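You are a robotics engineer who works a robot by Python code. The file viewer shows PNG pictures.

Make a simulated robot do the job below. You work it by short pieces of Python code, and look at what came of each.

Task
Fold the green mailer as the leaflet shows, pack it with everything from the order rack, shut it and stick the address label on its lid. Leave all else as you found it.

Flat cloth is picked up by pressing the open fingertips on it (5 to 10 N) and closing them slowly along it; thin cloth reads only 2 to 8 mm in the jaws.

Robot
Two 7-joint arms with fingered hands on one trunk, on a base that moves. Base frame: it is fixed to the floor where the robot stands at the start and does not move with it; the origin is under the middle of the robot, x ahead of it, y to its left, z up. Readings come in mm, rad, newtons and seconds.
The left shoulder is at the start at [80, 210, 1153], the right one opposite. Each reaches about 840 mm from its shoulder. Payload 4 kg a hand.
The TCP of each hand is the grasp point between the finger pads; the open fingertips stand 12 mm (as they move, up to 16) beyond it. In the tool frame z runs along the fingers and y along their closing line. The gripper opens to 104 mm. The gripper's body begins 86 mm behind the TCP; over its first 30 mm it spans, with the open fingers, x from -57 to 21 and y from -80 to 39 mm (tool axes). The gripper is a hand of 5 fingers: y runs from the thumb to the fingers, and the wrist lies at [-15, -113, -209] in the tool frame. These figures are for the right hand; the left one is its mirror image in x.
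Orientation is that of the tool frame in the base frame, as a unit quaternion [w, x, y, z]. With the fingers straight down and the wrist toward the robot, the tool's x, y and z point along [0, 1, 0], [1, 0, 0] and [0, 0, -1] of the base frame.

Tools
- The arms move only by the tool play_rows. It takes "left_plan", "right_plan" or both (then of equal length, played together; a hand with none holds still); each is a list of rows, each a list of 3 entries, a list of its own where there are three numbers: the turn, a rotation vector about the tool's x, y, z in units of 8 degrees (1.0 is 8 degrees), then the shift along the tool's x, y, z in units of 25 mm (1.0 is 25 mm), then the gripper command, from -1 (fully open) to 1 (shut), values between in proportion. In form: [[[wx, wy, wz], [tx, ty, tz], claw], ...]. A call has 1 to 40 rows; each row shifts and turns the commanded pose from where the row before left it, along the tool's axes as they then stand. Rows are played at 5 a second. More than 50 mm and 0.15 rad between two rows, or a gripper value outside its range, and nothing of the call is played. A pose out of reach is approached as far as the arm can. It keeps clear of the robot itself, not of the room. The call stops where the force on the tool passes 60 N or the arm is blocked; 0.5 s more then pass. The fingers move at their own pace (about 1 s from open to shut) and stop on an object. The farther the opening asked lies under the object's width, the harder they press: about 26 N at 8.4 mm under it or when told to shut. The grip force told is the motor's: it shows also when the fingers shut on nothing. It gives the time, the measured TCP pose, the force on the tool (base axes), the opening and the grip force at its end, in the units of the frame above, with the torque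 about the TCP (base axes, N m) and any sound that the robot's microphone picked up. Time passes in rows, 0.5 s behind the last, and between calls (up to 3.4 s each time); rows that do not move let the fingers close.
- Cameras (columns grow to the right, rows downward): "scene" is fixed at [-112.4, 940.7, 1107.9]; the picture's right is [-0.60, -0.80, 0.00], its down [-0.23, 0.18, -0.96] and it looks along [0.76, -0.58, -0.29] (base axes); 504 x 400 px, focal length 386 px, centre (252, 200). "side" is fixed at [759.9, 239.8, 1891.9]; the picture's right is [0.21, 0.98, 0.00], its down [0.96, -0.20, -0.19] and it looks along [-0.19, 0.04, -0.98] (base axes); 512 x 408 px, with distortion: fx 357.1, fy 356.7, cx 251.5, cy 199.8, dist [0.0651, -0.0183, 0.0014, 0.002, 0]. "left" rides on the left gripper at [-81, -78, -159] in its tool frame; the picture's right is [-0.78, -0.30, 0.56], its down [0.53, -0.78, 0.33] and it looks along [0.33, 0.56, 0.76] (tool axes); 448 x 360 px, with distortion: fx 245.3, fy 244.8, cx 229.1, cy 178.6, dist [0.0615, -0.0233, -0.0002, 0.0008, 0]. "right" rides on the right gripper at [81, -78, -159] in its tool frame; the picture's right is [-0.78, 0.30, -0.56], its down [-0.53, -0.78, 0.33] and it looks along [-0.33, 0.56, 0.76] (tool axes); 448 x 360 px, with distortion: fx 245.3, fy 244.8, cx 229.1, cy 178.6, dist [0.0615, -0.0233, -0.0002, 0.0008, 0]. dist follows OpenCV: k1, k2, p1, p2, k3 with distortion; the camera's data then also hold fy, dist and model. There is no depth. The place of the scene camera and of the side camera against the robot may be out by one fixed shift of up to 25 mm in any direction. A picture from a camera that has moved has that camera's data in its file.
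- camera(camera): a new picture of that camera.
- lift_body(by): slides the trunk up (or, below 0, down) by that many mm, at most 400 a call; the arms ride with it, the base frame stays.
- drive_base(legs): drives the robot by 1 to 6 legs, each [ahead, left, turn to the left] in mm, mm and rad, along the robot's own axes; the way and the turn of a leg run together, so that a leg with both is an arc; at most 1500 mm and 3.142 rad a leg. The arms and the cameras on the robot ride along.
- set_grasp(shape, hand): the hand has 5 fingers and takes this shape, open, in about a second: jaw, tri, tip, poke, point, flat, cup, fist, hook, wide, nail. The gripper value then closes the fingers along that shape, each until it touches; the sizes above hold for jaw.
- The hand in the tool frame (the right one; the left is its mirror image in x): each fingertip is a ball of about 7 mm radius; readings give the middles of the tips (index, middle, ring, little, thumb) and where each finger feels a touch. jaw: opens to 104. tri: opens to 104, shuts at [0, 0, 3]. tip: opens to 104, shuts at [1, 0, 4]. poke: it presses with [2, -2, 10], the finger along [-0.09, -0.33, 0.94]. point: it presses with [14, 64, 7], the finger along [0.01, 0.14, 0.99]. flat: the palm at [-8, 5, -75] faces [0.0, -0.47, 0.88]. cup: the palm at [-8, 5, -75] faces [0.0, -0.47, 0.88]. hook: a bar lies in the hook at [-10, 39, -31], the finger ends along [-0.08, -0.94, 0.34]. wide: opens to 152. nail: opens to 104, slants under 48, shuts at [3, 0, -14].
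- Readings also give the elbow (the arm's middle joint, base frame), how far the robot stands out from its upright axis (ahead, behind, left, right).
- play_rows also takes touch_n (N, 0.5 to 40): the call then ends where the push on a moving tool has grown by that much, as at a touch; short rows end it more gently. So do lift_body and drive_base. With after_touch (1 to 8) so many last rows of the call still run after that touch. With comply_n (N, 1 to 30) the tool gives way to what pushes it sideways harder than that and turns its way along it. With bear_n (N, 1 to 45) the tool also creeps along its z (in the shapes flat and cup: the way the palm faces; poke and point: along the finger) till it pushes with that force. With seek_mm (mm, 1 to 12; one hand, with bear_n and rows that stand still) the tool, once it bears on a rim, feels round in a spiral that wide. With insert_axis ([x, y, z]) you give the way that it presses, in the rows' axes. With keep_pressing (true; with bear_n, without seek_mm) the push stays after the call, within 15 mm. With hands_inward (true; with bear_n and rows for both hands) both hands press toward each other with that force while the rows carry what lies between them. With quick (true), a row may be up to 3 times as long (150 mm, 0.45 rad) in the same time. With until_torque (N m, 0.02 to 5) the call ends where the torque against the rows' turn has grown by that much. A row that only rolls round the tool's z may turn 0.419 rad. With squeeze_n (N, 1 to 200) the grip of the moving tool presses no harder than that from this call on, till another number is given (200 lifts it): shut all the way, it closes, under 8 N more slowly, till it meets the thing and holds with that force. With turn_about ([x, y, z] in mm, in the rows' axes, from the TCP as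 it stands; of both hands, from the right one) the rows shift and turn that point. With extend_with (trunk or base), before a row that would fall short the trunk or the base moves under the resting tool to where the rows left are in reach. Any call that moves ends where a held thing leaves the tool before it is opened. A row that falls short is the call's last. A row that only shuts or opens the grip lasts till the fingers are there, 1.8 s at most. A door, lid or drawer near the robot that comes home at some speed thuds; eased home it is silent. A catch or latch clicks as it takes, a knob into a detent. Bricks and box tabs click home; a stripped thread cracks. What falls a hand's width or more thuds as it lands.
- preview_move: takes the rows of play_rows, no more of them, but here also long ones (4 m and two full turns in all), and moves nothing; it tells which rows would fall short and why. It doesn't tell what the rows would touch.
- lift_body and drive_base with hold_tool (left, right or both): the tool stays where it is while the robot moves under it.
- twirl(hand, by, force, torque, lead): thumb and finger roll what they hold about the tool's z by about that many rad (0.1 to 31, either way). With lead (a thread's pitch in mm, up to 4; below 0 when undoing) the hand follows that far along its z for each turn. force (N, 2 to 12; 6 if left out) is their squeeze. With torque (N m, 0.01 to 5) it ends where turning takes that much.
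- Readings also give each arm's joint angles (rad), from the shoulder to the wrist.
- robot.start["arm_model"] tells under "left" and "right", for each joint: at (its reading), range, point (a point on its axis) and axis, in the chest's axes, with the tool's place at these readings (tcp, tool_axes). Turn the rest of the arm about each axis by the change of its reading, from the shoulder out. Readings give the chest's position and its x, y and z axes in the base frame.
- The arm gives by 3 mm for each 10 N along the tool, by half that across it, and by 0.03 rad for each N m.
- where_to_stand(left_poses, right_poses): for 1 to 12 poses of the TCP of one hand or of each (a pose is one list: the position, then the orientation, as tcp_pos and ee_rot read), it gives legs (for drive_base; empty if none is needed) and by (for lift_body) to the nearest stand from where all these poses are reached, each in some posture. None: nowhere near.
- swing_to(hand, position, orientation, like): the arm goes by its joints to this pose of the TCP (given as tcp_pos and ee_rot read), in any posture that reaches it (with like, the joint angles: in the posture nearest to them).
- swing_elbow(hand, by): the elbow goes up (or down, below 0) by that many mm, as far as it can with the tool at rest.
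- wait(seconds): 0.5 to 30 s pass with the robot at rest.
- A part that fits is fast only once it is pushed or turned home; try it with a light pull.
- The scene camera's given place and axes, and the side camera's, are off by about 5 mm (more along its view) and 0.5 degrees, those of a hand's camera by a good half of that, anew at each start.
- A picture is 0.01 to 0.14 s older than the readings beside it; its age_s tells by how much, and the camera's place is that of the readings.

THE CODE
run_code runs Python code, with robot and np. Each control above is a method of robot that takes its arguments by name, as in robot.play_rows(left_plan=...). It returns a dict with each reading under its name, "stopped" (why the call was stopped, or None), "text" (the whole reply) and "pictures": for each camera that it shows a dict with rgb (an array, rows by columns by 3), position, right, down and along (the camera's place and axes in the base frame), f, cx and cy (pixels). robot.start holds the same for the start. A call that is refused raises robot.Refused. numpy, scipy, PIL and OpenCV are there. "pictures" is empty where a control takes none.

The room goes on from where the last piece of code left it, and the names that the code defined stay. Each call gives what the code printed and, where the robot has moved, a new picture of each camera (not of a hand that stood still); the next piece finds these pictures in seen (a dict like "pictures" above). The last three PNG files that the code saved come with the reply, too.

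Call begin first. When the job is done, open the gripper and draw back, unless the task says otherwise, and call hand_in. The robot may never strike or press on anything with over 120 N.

Request:
begin()

```text
The code runs in /workdir/runs/start0.
t: 0.0
left_tcp_pos: [427.8, 222.1, 931.9]
left_ee_rot: [-0.001, 0.707, 0.707, -0.001]
left_force: [-0.5, -0.2, -0.6]
left_torque: [-0.01, -0.01, 0.02]
left_width: 104.0
left_finger_force: 0.2
left_shape: jaw
left_fingertips: [[-6.0, 58.0, 2.8], [11.6, 58.8, 4.3], [28.0, 59.9, 0.0], [43.9, 57.7, -18.6], [0.2, -59.0, 1.7]]
left_joint angles: [0.07, 0.426, 0.051, 2.211, 0.058, -1.991, -0.082]
left_elbow: [186.0, 218.3, 871.8]
right_tcp_pos: [477.6, -136.4, 970.8]
right_ee_rot: [-0.001, 0.707, 0.707, 0.0]
right_force: [-0.2, 0.2, 0.1]
right_torque: [0.01, -0.01, -0.02]
right_width: 103.4
right_finger_force: 0.0
right_shape: jaw
right_fingertips: [[6.0, 57.3, 2.9], [-11.0, 58.6, 4.5], [-27.8, 58.4, -0.3], [-42.6, 57.0, -19.3], [0.1, -59.0, 1.6]]
right_joint angles: [-0.356, 0.675, 0.183, 2.004, -0.243, -2.012, -0.003]
right_elbow: [239.8, -145.9, 906.7]
trunk travel left (down, up): [-528.0, 312.0]
robot x, y, heading: [-1.3, -1.3, 0.0]
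stands out: [554.0, 270.0, 285.0, 293.0]
chest position: [2.7, 0.0, 1152.3]
chest axes: [[1.0, 0.0, -0.0023], [0.0, 1.0, -0.0003], [0.0023, 0.0003, 1.0]]
at 0 s; pictures: scene, right, left, side
```

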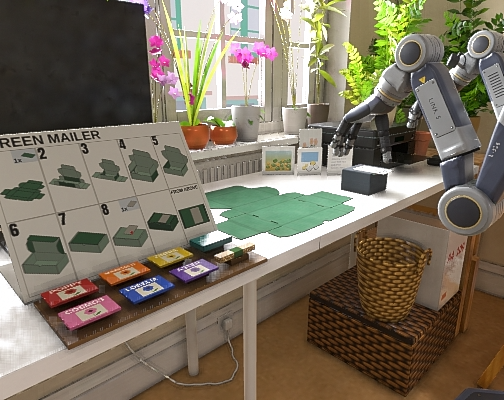

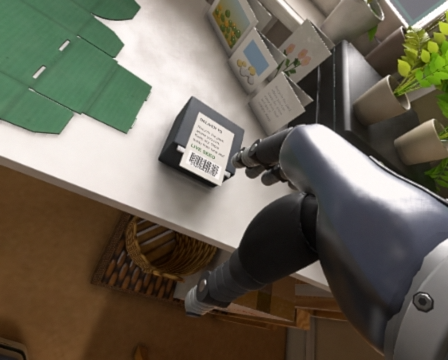

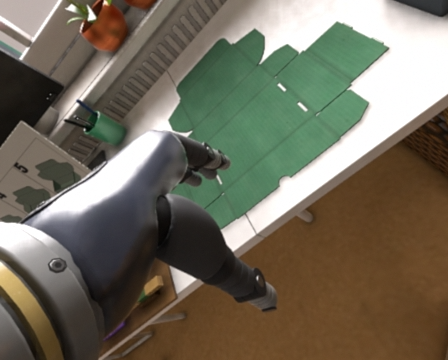

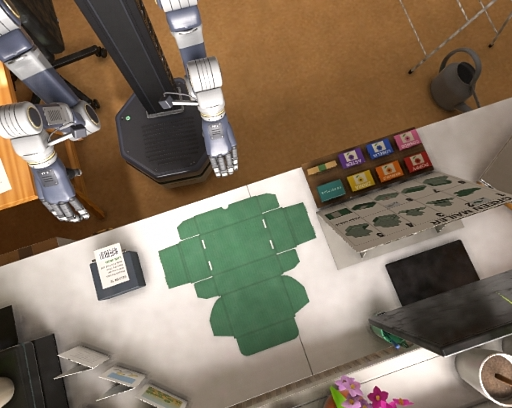

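```python
from PIL import Image
import cv2, os, json
print(robot.start.keys())
for k,v in robot.start['pictures'].items():
    print(k,{a:(b if a!='rgb' else b.shape) for a,b in v.items()})
def up(img,name,box=None,s=3):
    im=Image.fromarray(img)
    if box: im=im.crop(box)
    im=im.resize((int(im.width*s),int(im.height*s)),Image.LANCZOS); im.save(name)
P=robot.start['pictures']
up(P['scene']['rgb'],'a.png',(0,110,280,360),5)
up(P['side']['rgb'],'b.png',(60,110,512,400),3)
print(robot.start['arm_model'])
```

```text
dict_keys(['stopped', 'text', 't', 'left_tcp_pos', 'left_ee_rot', 'left_force', 'left_torque', 'left_width', 'left_finger_force', 'left_shape', 'left_fingertips', 'left_joint angles', 'left_elbow', 'right_tcp_pos', 'right_ee_rot', 'right_force', 'right_torque', 'right_width', 'right_finger_force', 'right_shape', 'right_fingertips', 'right_joint angles', 'right_elbow', 'trunk travel left (down, up)', 'robot x, y, heading', 'stands out', 'chest position', 'chest axes', 'pictures', 'arm_model'])
scene {'position': array([-112.4,  940.7, 1107.9]), 'right': array([-0.6037, -0.7972,  0.    ]), 'down': array([-0.2325,  0.1761, -0.9565]), 'along': array([ 0.7626, -0.5774, -0.2917]), 'f': 385.9, 'cx': 252.0, 'cy': 200.0, 'age_s': 0.049, 'rgb': (400, 504, 3)}
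right {'position': array([ 399.9,  -56.2, 1128.9]), 'right': array([ 0.2971, -0.7759,  0.5565]), 'down': array([-0.7773, -0.535 , -0.331 ]), 'along': array([ 0.5546, -0.3342, -0.7621]), 'f': 245.3, 'cx': 229.1, 'cy': 178.6, 'fy': 244.8, 'dist': array([ 0.0615, -0.0233, -0.0002,  0.0008,  0.    ]), 'model': 'radial', 'age_s': 0.038, 'rgb': (360, 448, 3)}
left {'position': array([ 351. ,  139.8, 1092.5]), 'right': array([-0.2975, -0.7757, -0.5565]), 'down': array([-0.7772,  0.5353, -0.3306]), 'along': array([ 0.5544,  0.3342, -0.7622]), 'f': 245.3, 'cx': 229.1, 'cy': 178.6, 'fy': 244.8, 'dist': array([ 0.0615, -0.0233, -0.0002,  0.0008,  0.    ]), 'model': 'radial', 'age_s': 0.031, 'rgb': (360, 448, 3)}
side {'position': array([ 759.9,  239.8, 1891.9]), 'right': array([0.2077, 0.9782, 0.    ]), 'down': array([ 0.9595, -0.2037, -0.1945]), 'along': array([-0.1903,  0.0404, -0.9809]), 'f': 357.1, 'cx': 251.5, 'cy': 199.8, 'fy': 356.7, 'dist': array([ 0.0651, -0.0183,  0.0014,  0.002 ,  0.    ]), 'model': 'radial', 'age_s': 0.027, 'rgb': (408, 512, 3)}
{'left': {'at': [0.06946, 0.42516, 0.05096, 2.21098, 0.05829, -1.99212, -0.08133], 'range': [[-1.8675, 1.8675], [-1.15192, 2.16421], [-2.56563, 2.56563], [0.03491, 2.56563], [-2.86234, 2.86234], [-2.00713, 2.00713], [-3.00197, 3.00197]], 'point': [[77.2, 209.6, 70.3], [77.4, 209.6, 0.3], [114.6, 212.2, -81.6], [183.4, 216.0, -280.9], [211.8, 221.3, -187.2], [309.1, 236.4, -8.6], [351.5, 236.4, -64.4]], 'axis': [[-0.0023, -0.0003, 1.0], [0.0694, -0.9976, -0.0002], [-0.4136, -0.0289, 0.91], [0.1155, -0.9931, 0.0209], [-0.4773, -0.074, -0.8756], [0.0645, -0.9967, 0.049], [-0.6046, 0.0, 0.7965]], 'slides': [False, False, False, False, False, False, False], 'tcp': [423.3, 221.4, -217.4], 'tool_axes': [[0.0001, 1.0, 0.0001], [1.0, -0.0001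, 0.0035], [0.0035, 0.0001, -1.0]]}, 'right': {'at': [-0.35605, 0.67492, 0.18239, 2.00434, -0.2419, -2.01167, -0.00297], 'range': [[-1.8675, 1.8675], [-1.15192, 2.16421], [-2.56563, 2.56563], [0.03491, 2.56563], [-2.86234, 2.86234], [-2.00713, 2.00713], [-3.00197, 3.00197]], 'point': [[77.2, -210.4, 70.2], [77.4, -210.4, 0.2], [130.2, -190.7, -69.9], [238.0, -146.9, -245.9], [265.1, -152.0, -151.8], [359.4, -152.7, 29.0], [401.8, -152.6, -26.7]], 'axis': [[0.0023, 0.0003, -1.0], [0.3485, -0.9373, 0.0005], [0.5874, 0.218, -0.7794], [0.2102, -0.9711, -0.1132], [0.4624, -0.0032, 0.8867], [-0.0023, -1.0, -0.0025], [0.6045, 0.0006, -0.7966]], 'slides': [False, False, False, False, False, False, False], 'tcp': [473.6, -137.5, -179.8], 'tool_axes': [[-0.0001, 1.0, 0.0006], [1.0, 0.0001, 0.0034], [0.0034, 0.0006, -1.0]]}}
at 0 s; pictures: a.png, b.png
```

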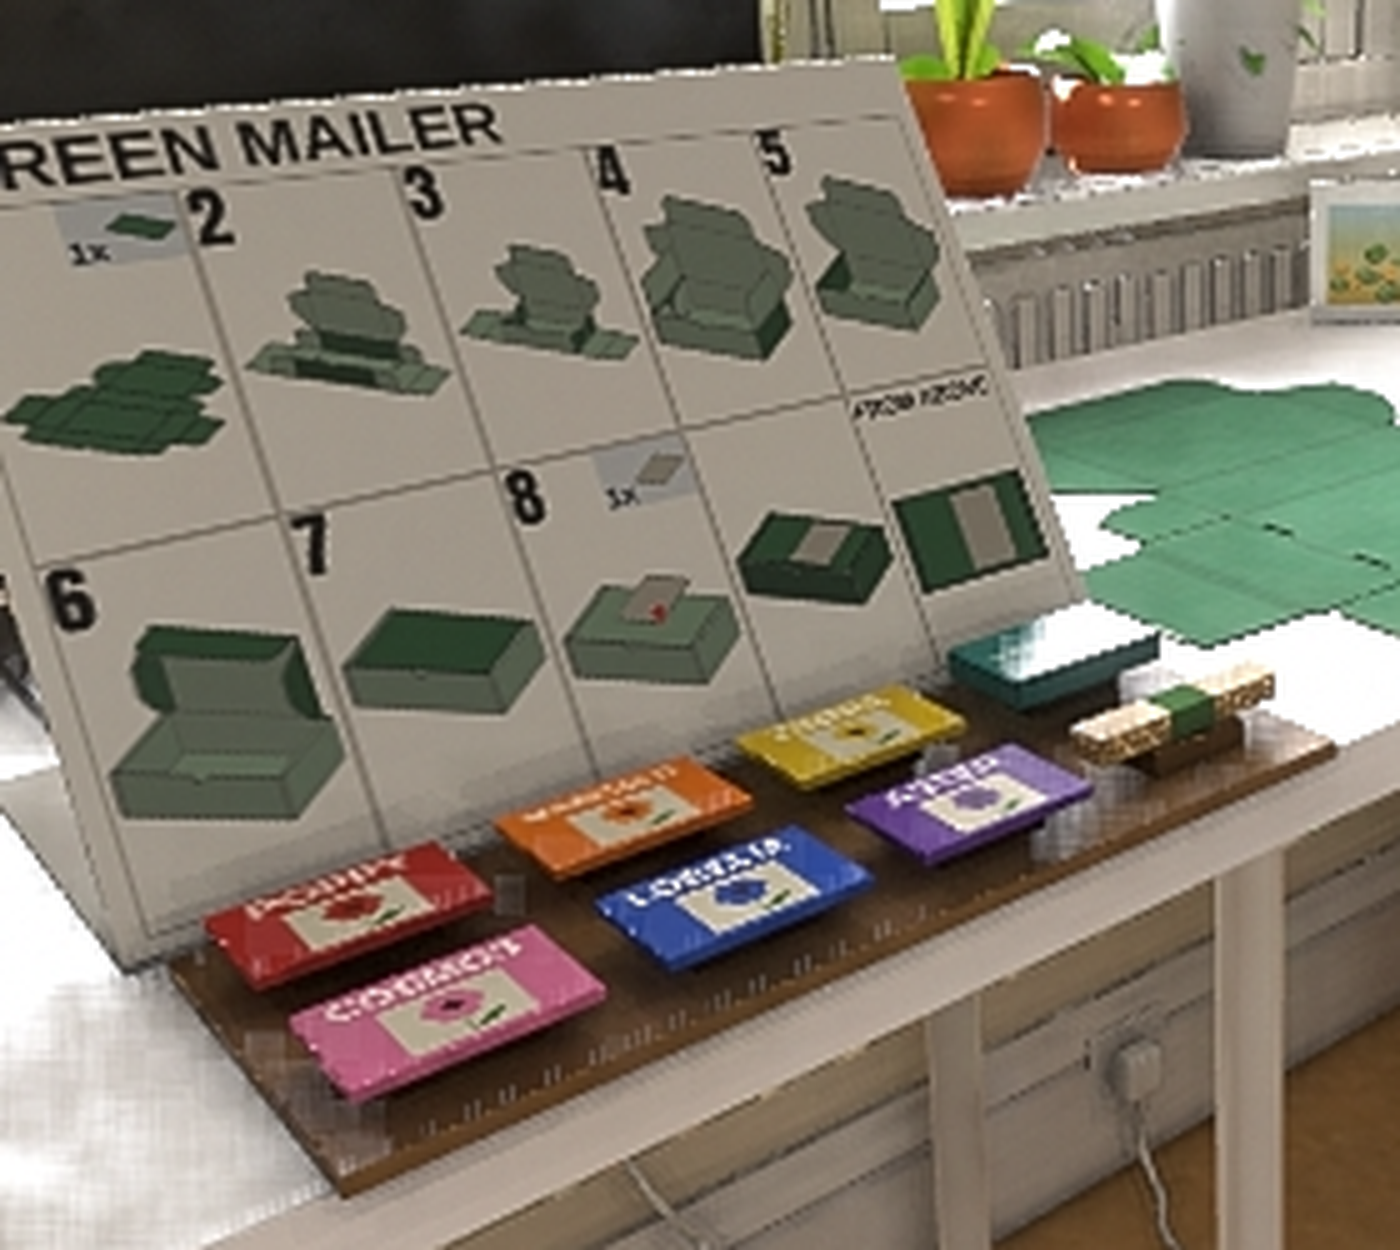

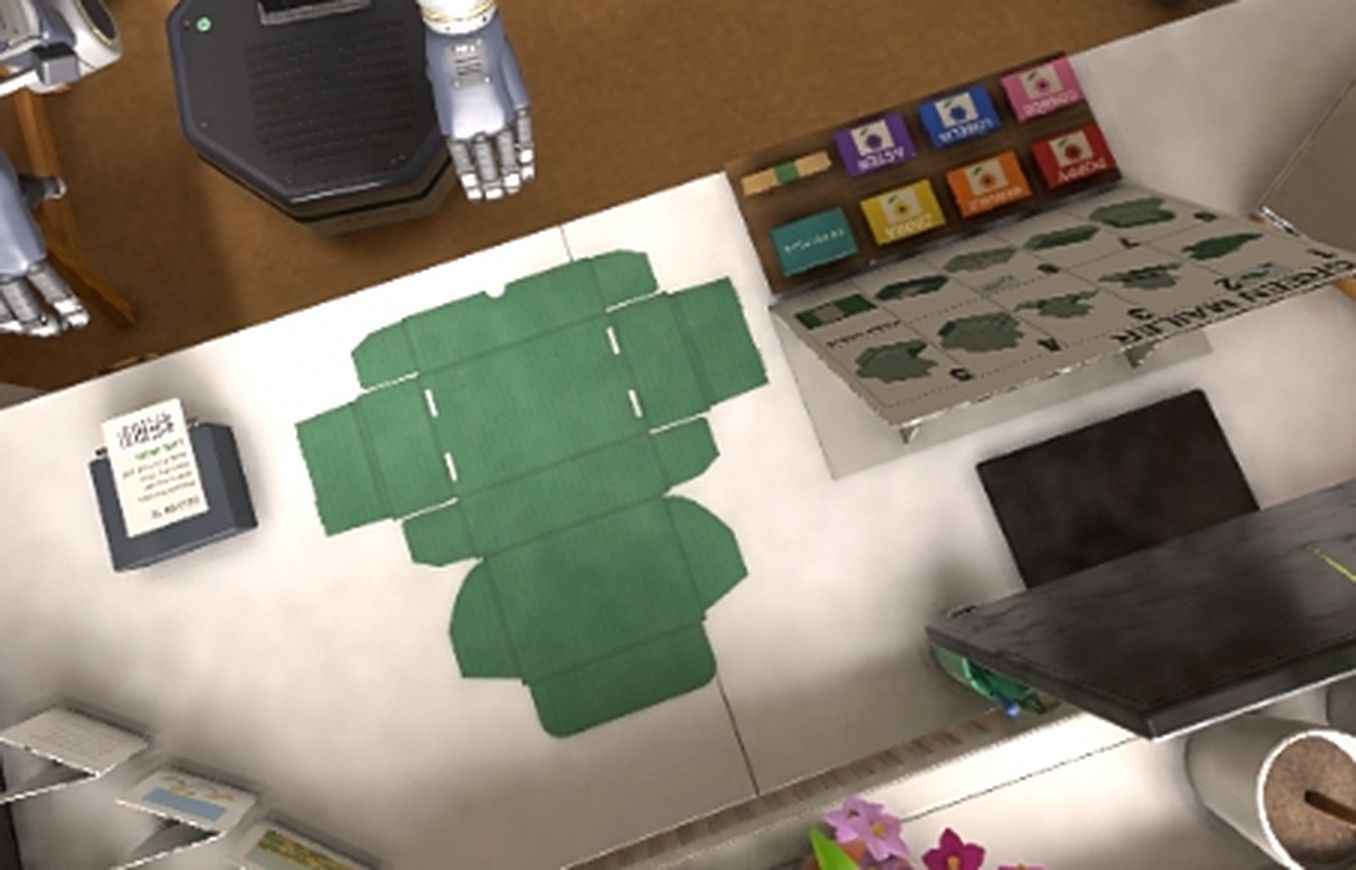

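```python
from scipy.spatial.transform import Rotation as Rot
np.set_printoptions(precision=2,suppress=True,linewidth=160)
def Kd(c):
    K=np.array([[c['f'],0,c['cx']],[0,c.get('fy',c['f']),c['cy']],[0,0,1.]])
    return K,np.array(c.get('dist',np.zeros(5)),float)
def Rc(c): return np.array([c['right'],c['down'],c['along']],float)
def ray(c,uv):
    K,d=Kd(c)
    n=cv2.undistortPoints(np.array([[uv]],float),K,d)[0,0]
    v=Rc(c).T@np.array([n[0],n[1],1.]); return np.array(c['position'],float),v/np.linalg.norm(v)
def onz(c,uv,z):
    o,v=ray(c,uv); return o+v*(z-o[2])/v[2]
def proj(c,X):
    X=np.atleast_2d(np.array(X,float)); K,d=Kd(c)
    Y=(X-np.array(c['position']))@Rc(c).T
    return cv2.projectPoints(Y.reshape(-1,1,3),np.zeros(3),np.zeros(3),K,d)[0].reshape(-1,2)
def tri(*obs):
    A=np.zeros((3,3));b=np.zeros(3);rs=[]
    for c,uv in obs:
        o,v=ray(c,uv);M=np.eye(3)-np.outer(v,v);A+=M;b+=M@o;rs.append((o,M))
    X=np.linalg.solve(A,b)
    return X,[round(float(np.linalg.norm(M@(X-o))),1) for o,M in rs]
def ortho(c,z,x0,x1,y0,y1,s=2,name=None,grid=50):
    # top view: up = +x, left = +y
    xs=np.arange(x1,x0,-1/s); ys=np.arange(y1,y0,-1/s)
    X,Y=np.meshgrid(xs,ys,indexing='ij')
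    pts=np.stack([X.ravel(),Y.ravel(),np.full(X.size,z)],1)
    K,d=Kd(c); Q=(pts-np.array(c['position']))@Rc(c).T
    zz=np.where(Q[:,2]>1,Q[:,2],np.nan)
    a=Q[:,0]/zz;b=Q[:,1]/zz;r2=a*a+b*b
    r2=np.where(r2<1.8,r2,np.nan)
    k=1+d[0]*r2+d[1]*r2*r2
    u=K[0,0]*(a*k+2*d[2]*a*b+d[3]*(r2+2*a*a))+K[0,2]; v=K[1,1]*(b*k+d[2]*(r2+2*b*b)+2*d[3]*a*b)+K[1,2]
    u=np.nan_to_num(u,nan=-99);v=np.nan_to_num(v,nan=-99)
    im=cv2.remap(c['rgb'],u.reshape(X.shape).astype(np.float32),v.reshape(X.shape).astype(np.float32),cv2.INTER_CUBIC)
    im=np.ascontiguousarray(im)
    if grid:
        ov=im.copy()
        for gx in range(int(np.ceil(x0/grid))*grid,int(x1)+1,grid):
            r=int((x1-gx)*s); cv2.line(ov,(0,r),(im.shape[1],r),(255,0,0),1); cv2.putText(im,str(gx),(2,r-2),0,0.45,(255,0,0),1)
        for gy in range(int(np.ceil(y0/grid))*grid,int(y1)+1,grid):
            q=int((y1-gy)*s); cv2.line(ov,(q,0),(q,im.shape[0]),(255,0,0),1); cv2.putText(im,str(gy),(q+2,12),0,0.45,(255,0,0),1)
        im=cv2.addWeighted(im,0.7,ov,0.3,0)
    if name: Image.fromarray(im).save(name)
    return im
S=P['side'];L=P['left'];R_=P['right'];SC=P['scene']
def b2(u,v): return (60+u/3-0.33,110+v/3-0.33)
print(tri((S,b2(297,423)),(L,(389,48)),(R_,(141,131))))
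print(tri((S,b2(495,295)),(L,(286,178))))
print(tri((S,b2(327,535)),(R_,(151,85))))
up(L['rgb'],'a.png',None,3); up(R_['rgb'],'b.png',None,3)
```

```text
(array([642.74, -31.33, 746.02]), [6.4, 12.0, 12.2])
(array([544.4 , 198.1 , 740.69]), [2.5, 2.5])
(array([753.79, -12.2 , 753.1 ]), [8.7, 8.7])
at 0 s; pictures: a.png, b.png
```

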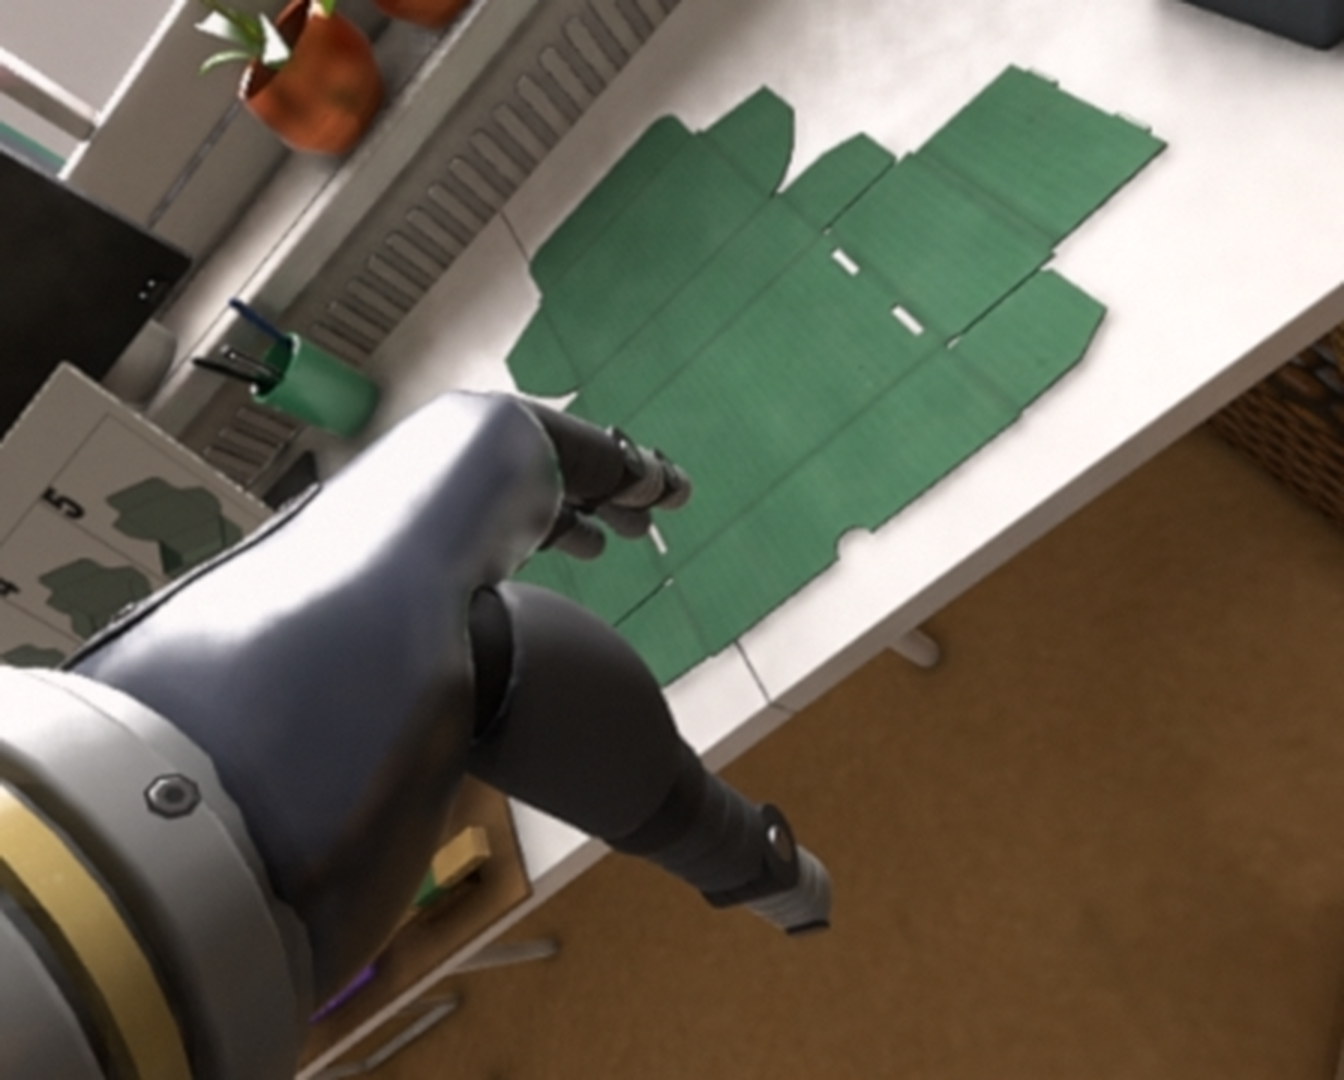

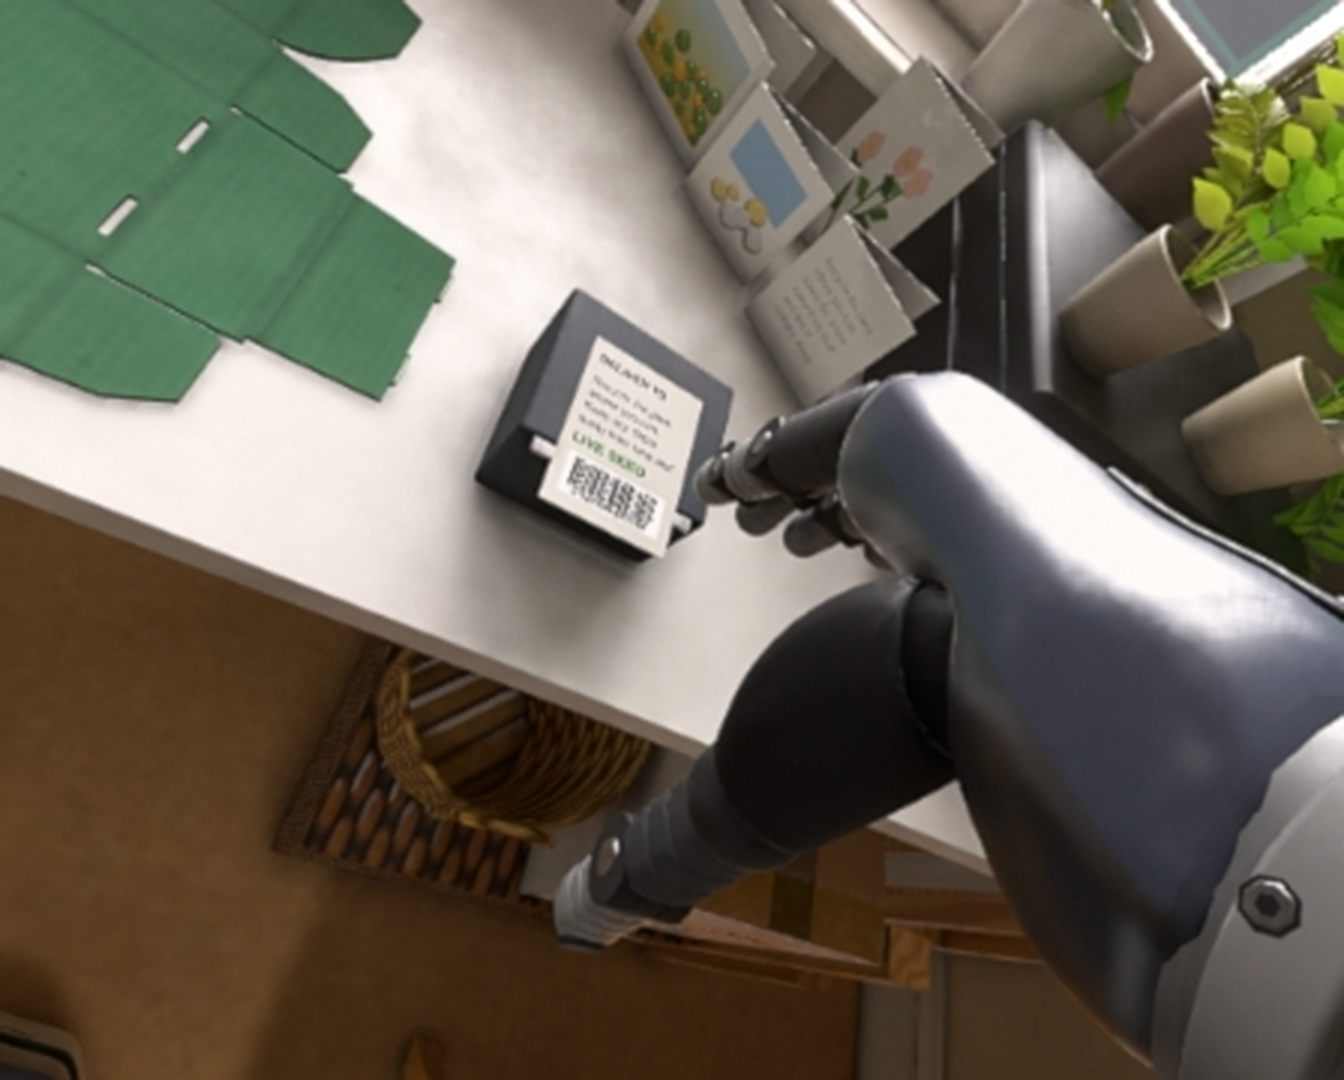

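```python
def a3(u,v,s=3): return (u/s-0.5+0.5/s,v/s-0.5+0.5/s)
for l,r in [((1167,145),(381,401)),((1012,65),(456,261)),((908,320),(118,216)),((846,262),(193,136)),((1106,308),(180,402)),((765,87),(422,20))]:
    print(tri((L,a3(*l)),(R_,a3(*r))))
ortho(S,750,450,1100,-350,950,1.1,'a.png')
ortho(L,750,450,1100,-100,550,1.8,'b.png')
```

```text
(array([638.65, -21.23, 740.68]), [0.4, 0.4])
(array([754.6 ,  -6.22, 742.97]), [1.1, 1.1])
(array([642.34, 118.6 , 745.25]), [0.9, 0.9])
(array([710.12, 127.17, 744.92]), [1.3, 1.3])
(array([576.73,  46.17, 742.51]), [0.1, 0.1])
(array([912.46, 103.02, 743.84]), [2.6, 2.6])
at 0 s; pictures: a.png, b.png
```

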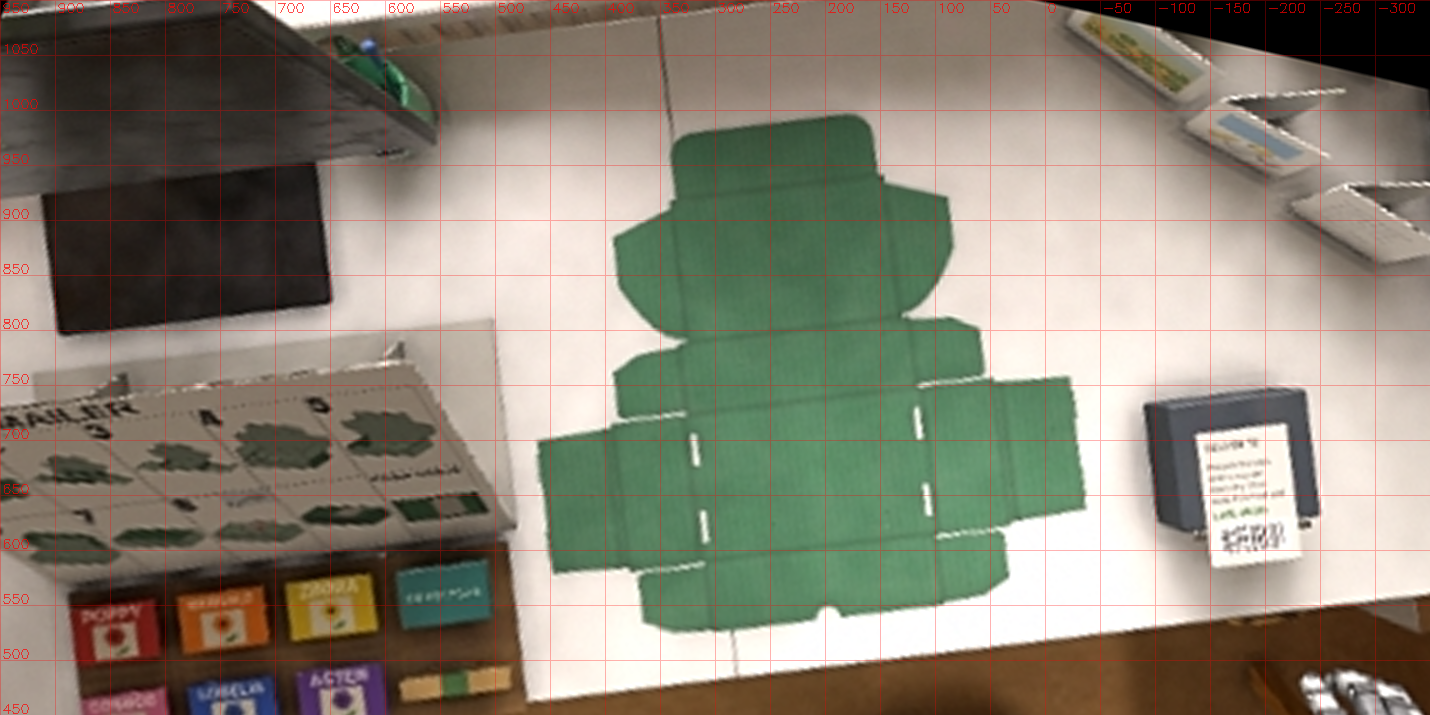

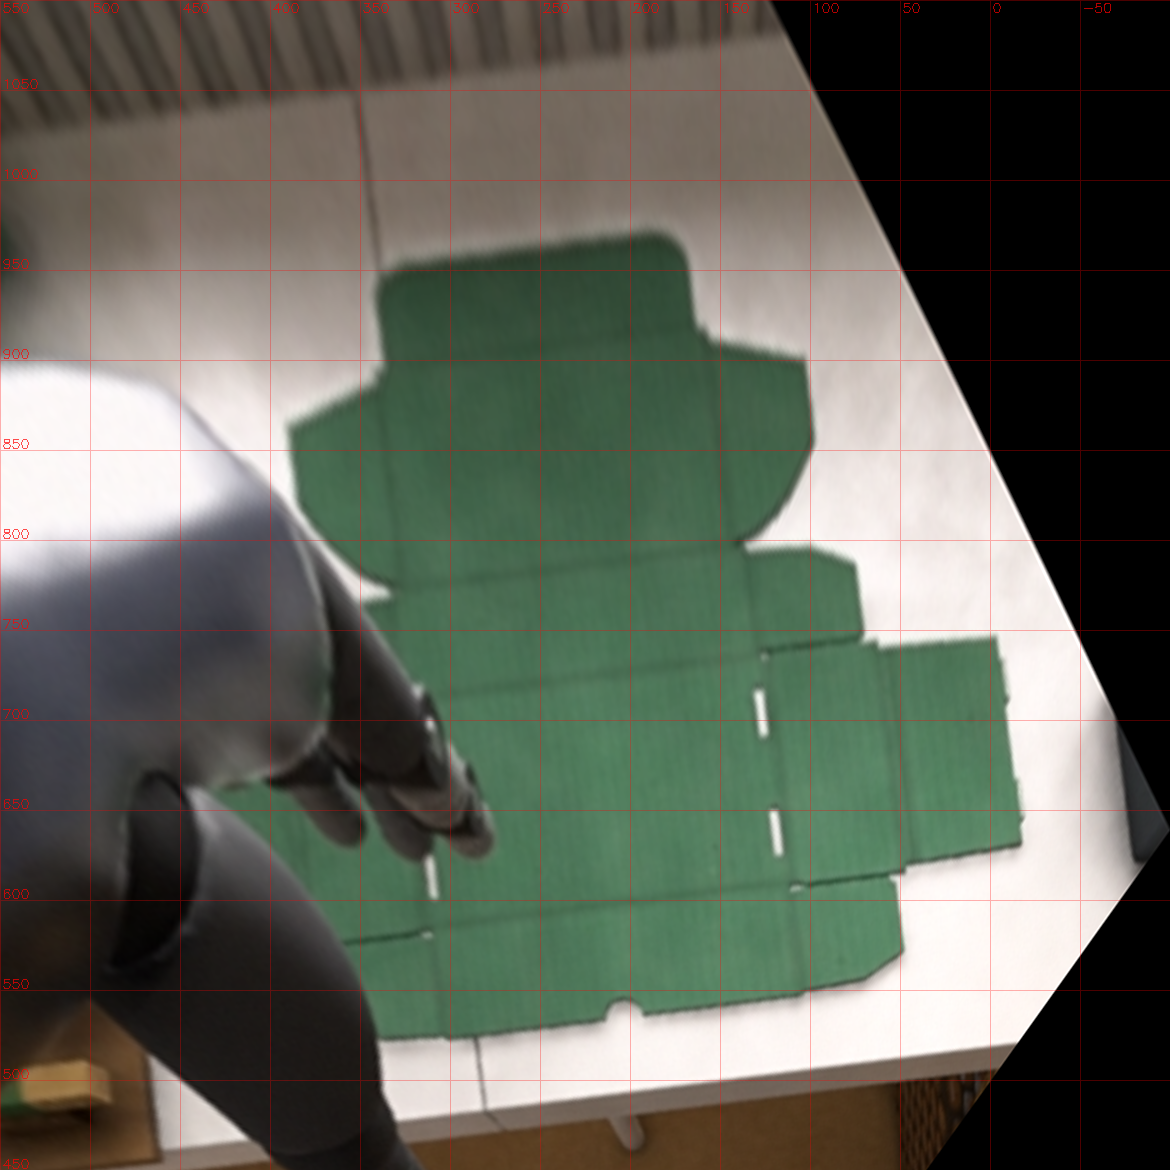

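```python
ST=dict(robot.start)
def q2R(q): return Rot.from_quat([q[1],q[2],q[3],q[0]]).as_matrix()
def R2q(R):
    q=Rot.from_matrix(R).as_quat(); return [float(q[3]),float(q[0]),float(q[1]),float(q[2])]
def upd(r):
    for k,v in r.items():
        if k not in('pictures',): ST[k]=v
    return r
def pose(h): return np.array(ST[h+'_tcp_pos'],float),q2R(ST[h+'_ee_rot'])
def rv(v): return Rot.from_rotvec(v).as_matrix()
def rx(a): return rv([np.radians(a),0,0])
def ry(a): return rv([0,np.radians(a),0])
def rz(a): return rv([0,0,np.radians(a)])
DOWN=np.array([[0,1,0],[1,0,0],[0,0,-1.]]).T
GR={'left':-1.,'right':-1.}
def interp(p0,R0,p1,R1,n):
    w=Rot.from_matrix(R0.T@R1).as_rotvec()
    return [(p0+(p1-p0)*i/n,R0@rv(w*i/n)) for i in range(1,n+1)]
def nsteps(p0,R0,p1,R1,step,rstep):
    w=np.linalg.norm(Rot.from_matrix(R0.T@R1).as_rotvec())
    return max(1,int(np.ceil(max(np.linalg.norm(p1-p0)/step,w/rstep))))
def torows(p,R,seq,g):
    rows=[]
    for i,(p1,R1) in enumerate(seq):
        w=Rot.from_matrix(R.T@R1).as_rotvec()/np.radians(8); t=R.T@(p1-p)/25
        gi=g[i] if hasattr(g,'__len__') else g
        rows.append([[float(a) for a in w],[float(a) for a in t],float(gi)]); p,R=p1,R1
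    return rows
def show(r,hs=('left','right')):
    s='t=%.1f stop=%s'%(r['t'],r['stopped'])
    for h in hs:
        s+='\n %s p=%s F=%s T=%s w=%s ff=%s'%(h,r[h+'_tcp_pos'],r[h+'_force'],r[h+'_torque'],r[h+'_width'],r[h+'_finger_force'])
    known=set(robot.start.keys())
    for k,v in r.items():
        if k not in known: s+='\n  %s: %s'%(k,v)
    print(s)
AM=robot.start['arm_model']
def fk(h,q,full=False):
    m=AM[h]; R=np.eye(3); t=np.zeros(3); ax=[];pt=[]
    for i in range(7):
        a=np.array(m['axis'][i]);a=a/np.linalg.norm(a);p=np.array(m['point'][i])
        ax.append(R@a);pt.append(R@p+t)
        Ri=rv(a*(q[i]-m['at'][i])); t=R@(p-Ri@p)+t; R=R@Ri
    P_=R@np.array(m['tcp'])+t; RR=R@np.array(m['tool_axes']).T
    return (P_,RR,np.array(ax),np.array(pt)) if full else (P_,RR)
def chest(): return np.array(ST['chest position'],float),np.array(ST['chest axes'],float).T
def ik(h,p,R,q0=None,ch=None,it=80,margin=0.03):
    c,C=ch if ch is not None else chest()
    p=C.T@(p-c);R=C.T@R
    q=np.array(q0 if q0 is not None else ST[h+'_joint angles'],float); rg=np.array(AM[h]['range']); lo=rg[:,0]+margin;hi=rg[:,1]-margin
    for k in range(it):
        P_,RR,ax,pt=fk(h,q,True)
        e=np.r_[(p-P_)/300,Rot.from_matrix(R@RR.T).as_rotvec()]
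        if np.linalg.norm(e)<1e-3: break
        J=np.r_[np.cross(ax,P_-pt).T/300,ax.T]
        act=np.ones(7,bool)
        for _ in range(3):
            Ja=J*act; dq=Ja.T@np.linalg.solve(Ja@Ja.T+0.003*np.eye(6),e)
            bad=((q<=lo+1e-6)&(dq<0))|((q>=hi-1e-6)&(dq>0))
            if not bad.any():break
            act&=~bad
        m=np.abs(dq).max()
        if m>0.3:dq*=0.3/m
        q=np.clip(q+dq,lo,hi)
    return q,np.linalg.norm(e[:3])*300,np.degrees(np.linalg.norm(e[3:]))
CAMT={'left':(np.array([-81,-78,-159.]),np.array([[-.78,-.30,.56],[.53,-.78,.33],[.33,.56,.76]])),'right':(np.array([81,-78,-159.]),np.array([[-.78,.30,-.56],[-.53,-.78,.33],[-.33,.56,.76]]))}
for h in CAMT:
    p,R=pose(h);c=P[h]
    CAMT[h]=(R.T@(c['position']-p),Rc(c)@R); print(h,CAMT[h])
def look(h,cpos,target,uv=(229,179),roll=0):
    # tool pose for camera at cpos with target at pixel uv
    d=np.array(target,float)-cpos;d/=np.linalg.norm(d)
    r=np.cross(d,[0,0,1.]);r/=np.linalg.norm(r);dn=np.cross(d,r)
    W=np.array([r,dn,d]).T@rz(roll)
    v=np.array([(uv[0]-229.1)/245.3,(uv[1]-178.6)/245.3,1]);v/=np.linalg.norm(v)
    ax=np.cross(v,[0,0,1.]);n=np.linalg.norm(ax)
    Q=rv(ax/n*np.arcsin(n)) if n>1e-6 else np.eye(3)
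    Rw=W@Q; U,_,Vt=np.linalg.svd(Rw@CAMT[h][1]);R=U@Vt
    return np.array(cpos)-R@CAMT[h][0],R
for roll in(-40,-20,0,20,40):
    p,R=look('left',np.array([340,600,1050.]),[650,680,890],(280,100),roll)
    print(roll,p,R[:,2],R[:,1],ik('left',p,R))
print(tri((S,b2(900,425)),(SC,(894/5,110+57/5))))
print(tri((S,b2(772,303)),(SC,(1085/5,110+605/5))))
```

```text
left (array([ -82.3 ,  -77.25, -160.38]), array([[-0.78, -0.3 ,  0.56],
       [ 0.54, -0.78,  0.33],
       [ 0.33,  0.56,  0.76]]))
right (array([  80.42,  -77.92, -157.88]), array([[-0.78,  0.3 , -0.56],
       [-0.54, -0.78,  0.33],
       [-0.34,  0.56,  0.76]]))
-40 [454.77 594.14 891.07] [ 0.72 -0.51 -0.47] [ 0.5   0.85 -0.15] (array([ 0.73,  0.69,  0.77,  1.29,  0.58, -1.5 ,  0.11]), np.float64(0.011571731598217672), np.float64(0.0007552869085139166))
-20 [443.63 626.31 885.59] [ 0.6  -0.44 -0.67] [0.63 0.78 0.05] (array([ 0.83,  0.77,  0.7 ,  1.17,  0.53, -1.49, -0.24]), np.float64(0.039332759474019784), np.float64(0.0024646965218295953))
0 [437.67 659.86 890.81] [ 0.48 -0.3  -0.82] [0.75 0.63 0.21] (array([ 0.91,  0.87,  0.63,  1.07,  0.49, -1.47, -0.56]), np.float64(0.08555104599453357), np.float64(0.005340944505463777))
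20 [437.6  690.76 906.12] [ 0.38 -0.1  -0.92] [0.85 0.42 0.31] (array([ 0.95,  0.95,  0.55,  1.  ,  0.46, -1.44, -0.85]), np.float64(0.16674683943997953), np.float64(0.009649856608949106))
40 [443.43 715.26 929.66] [ 0.31  0.13 -0.94] [0.93 0.19 0.33] (array([ 0.97,  1.01,  0.48,  0.97,  0.44, -1.4 , -1.12]), np.float64(0.03147248895386145), np.float64(0.002828952669892634))
(array([ 767.24,  502.86, 1016.23]), [1.7, 1.7])
(array([621.47, 485.45, 767.97]), [3.5, 3.5])
at 0 s; pictures: none, as the robot has not moved
```

```python
CMD={h:pose(h) for h in('left','right')}
def play(left=None,right=None,gl=None,gr=None,quiet=False,base='meas',**kw):
    # left/right: lists of (p,R); chunks of 40
    seqs={'left':left,'right':right};gs={'left':gl,'right':gr}
    n=max(len(s) for s in seqs.values() if s is not None)
    rows={}
    for h,s in seqs.items():
        if s is None: continue
        s=list(s)+[s[-1]]*(n-len(s)); seqs[h]=s
        g=gs[h] if gs[h] is not None else GR[h]
        g=list(g)+[g[-1]]*(n-len(g)) if hasattr(g,'__len__') else [g]*n
        gs[h]=g
        p,R=pose(h) if base=='meas' else CMD[h]
        rows[h]=torows(p,R,s,g)
    for i in range(0,n,40):
        r=upd(robot.play_rows(**{h+'_plan':rows[h][i:i+40] for h in rows},**kw))
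        if r['stopped']: break
    for h in rows:
        GR[h]=gs[h][-1]; CMD[h]=pose(h) if r['stopped'] else seqs[h][-1]
    if not quiet:
        show(r,list(rows))
        for h in rows:
            p,R=pose(h); print('  err',h,p-seqs[h][-1][0],np.degrees(Rot.from_matrix(R@seqs[h][-1][1].T).as_rotvec()))
    return r
def path(h,wps,step=25,rstep=0.12):
    p,R=pose(h);seq=[]
    for w in wps:
        p1,R1=(np.array(w[0],float),w[1] if w[1] is not None else R)
        seq+=interp(p,R,p1,R1,nsteps(p,R,p1,R1,step,rstep));p,R=p1,R1
    return seq
def go(h,p,R=None,g=None,step=25,rstep=0.12,**kw):
    return play(**{h:path(h,[(p,R)],step,rstep),'g'+h[0]:g},**kw)
def cam(n):
    return robot.camera(camera=n)['pictures'][n]
p,R=look('left',np.array([340,600,1050.]),[650,680,890],(280,100),0)
r=go('left',p+[0,0,20],R)
print(r['text'])
c=cam('left');up(c['rgb'],'a.png',None,3)
```

```text
t=4.6 stop=None
 left p=[439.4, 659.5, 910.6] F=[-0.1, -0.7, 0.5] T=[0.03, -0.01, 0.03] w=104.0 ff=0.1
  left joints allow a turn about the tool's z of: [0.873, -2.269]
  err left [ 1.73 -0.36 -0.21] [-0.05 -0.19 -0.25]
t: 4.6
left_tcp_pos: [439.4, 659.5, 910.6]
left_ee_rot: [0.297, 0.432, 0.851, -0.026]
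left_force: [-0.1, -0.7, 0.5]
left_torque: [0.03, -0.01, 0.03]
left_width: 104.0
left_finger_force: 0.1
left_shape: jaw
left_fingertips: [[-6.0, 58.0, 2.8], [11.6, 58.8, 4.3], [28.0, 59.9, 0.0], [43.9, 57.7, -18.6], [0.2, -59.0, 1.7]]
left_joint angles: [0.913, 0.887, 0.607, 1.107, 0.485, -1.513, -0.517]
left_elbow: [225.3, 377.4, 950.2]
right_tcp_pos: [478.4, -136.2, 971.7]
right_ee_rot: [0.0, 0.707, 0.707, -0.001]
right_force: [-0.2, 0.1, -0.4]
right_torque: [0.02, -0.01, 0.02]
right_width: 103.4
right_finger_force: 0.0
right_shape: jaw
right_fingertips: [[6.0, 57.3, 2.9], [-11.0, 58.6, 4.5], [-27.8, 58.4, -0.3], [-42.6, 57.0, -19.3], [0.1, -59.0, 1.6]]
right_joint angles: [-0.354, 0.675, 0.183, 2.004, -0.241, -2.012, -0.005]
right_elbow: [239.8, -145.9, 906.7]
left joints allow a turn about the tool's z of: [0.873, -2.269]
trunk travel left (down, up): [-528.0, 312.0]
robot x, y, heading: [-1.3, -1.3, 0.0]
stands out: [554.0, 270.0, 744.0, 291.0]
chest position: [2.0, 1.7, 1152.2]
chest axes: [[1.0, 0.0, -0.0022], [0.0, 1.0, -0.0016], [0.0022, 0.0016, 1.0]]
at 5 s; pictures: scene, left, side, a.png
```

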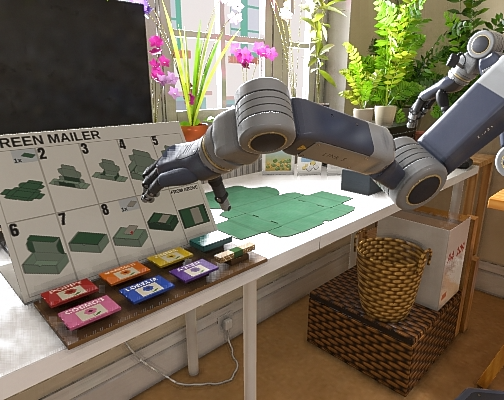

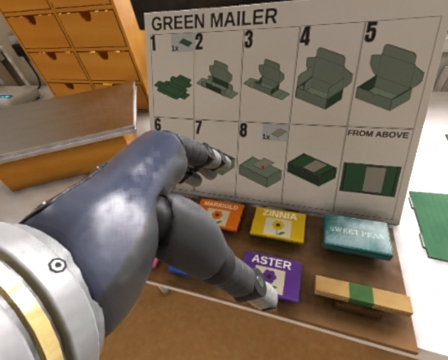

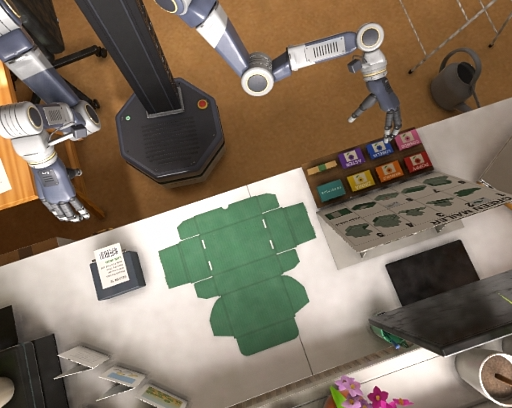

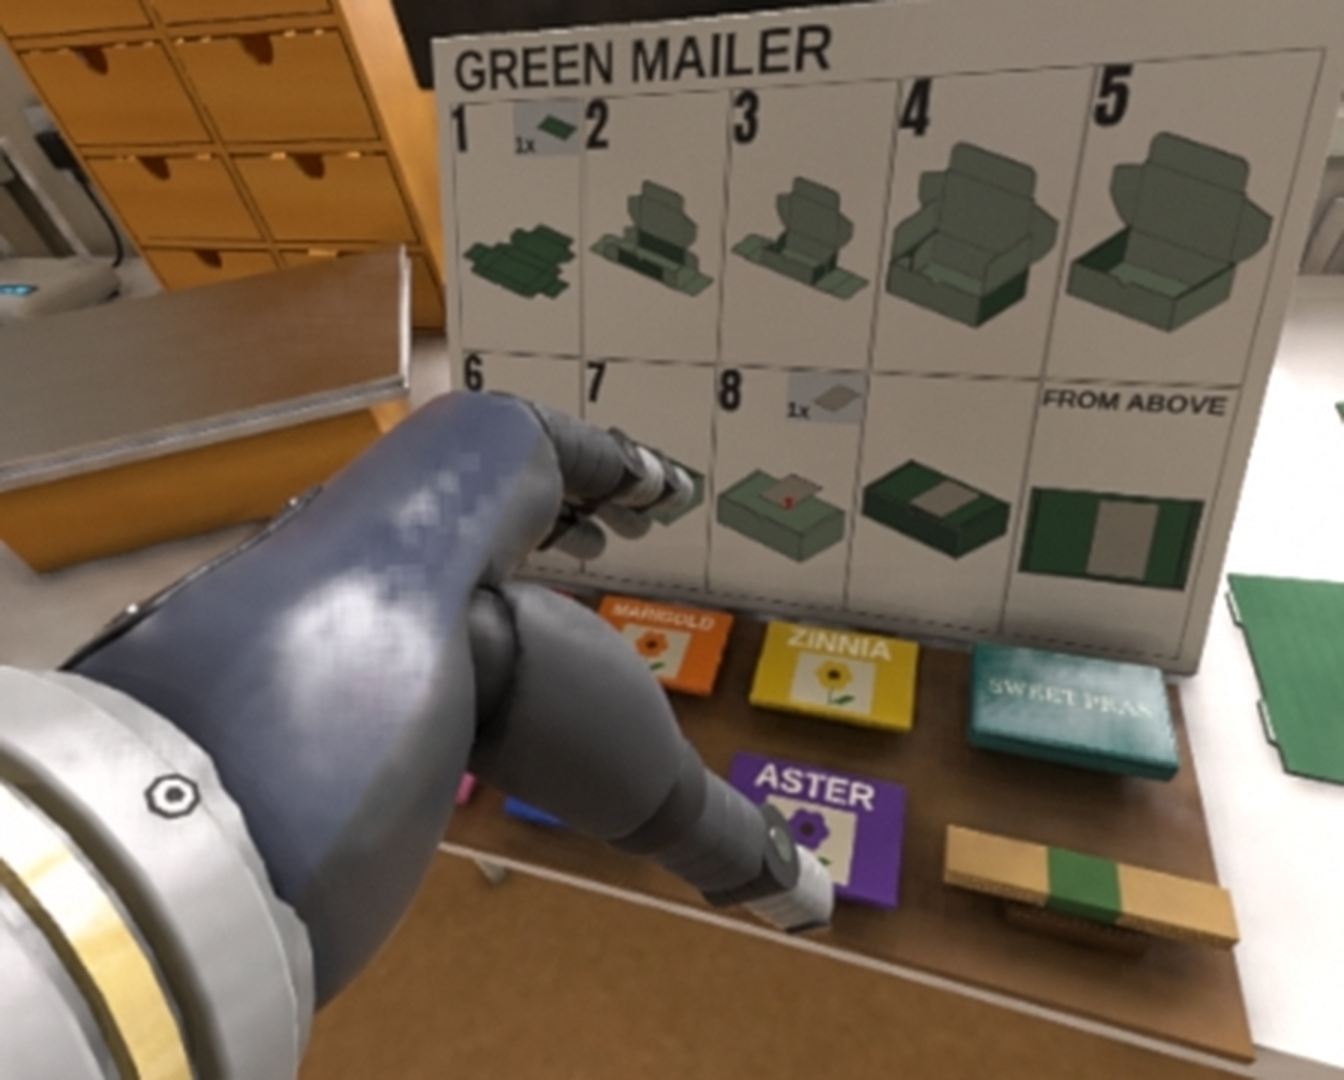

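```python
V={}
V['leaf0']=c
p,R=look('left',np.array([460,640,1085.]),[690,660,950],(250,80),0);print(p,ik('left',p,R))
r=go('left',p,R)
c=cam('left');V['leaf1']=c;up(c['rgb'],'a.png',(60,0,448,200),4)
p,R=look('left',np.array([350,640,1060.]),[490,680,760],(290,120),-10);print(p,ik('left',p,R),R)
```

```text
[546.79 659.51 910.22] (array([ 1.02,  1.41,  0.49,  0.06,  0.4 , -1.22, -0.63]), np.float64(0.5423057316125921), np.float64(0.080339230852208))
t=6.7 stop=None
 left p=[545.5, 659.9, 910.9] F=[-0.3, -0.3, -0.7] T=[0.01, 0.01, 0.0] w=104.0 ff=0.1
  left joints allow a turn about the tool's z of: [0.0, -1.222]
  err left [-1.29  0.39  0.68] [-0.23 -0.06  0.49]
[341.28 665.61 865.75] (array([ 1.06,  0.96,  0.35,  1.01,  0.1 , -1.73, -0.21]), np.float64(0.01553927738963079), np.float64(0.001291389296318833)) [[-0.8   0.59  0.07]
 [ 0.5   0.73 -0.45]
 [-0.32 -0.33 -0.89]]
at 7 s; pictures: scene, left, side, a.png
```

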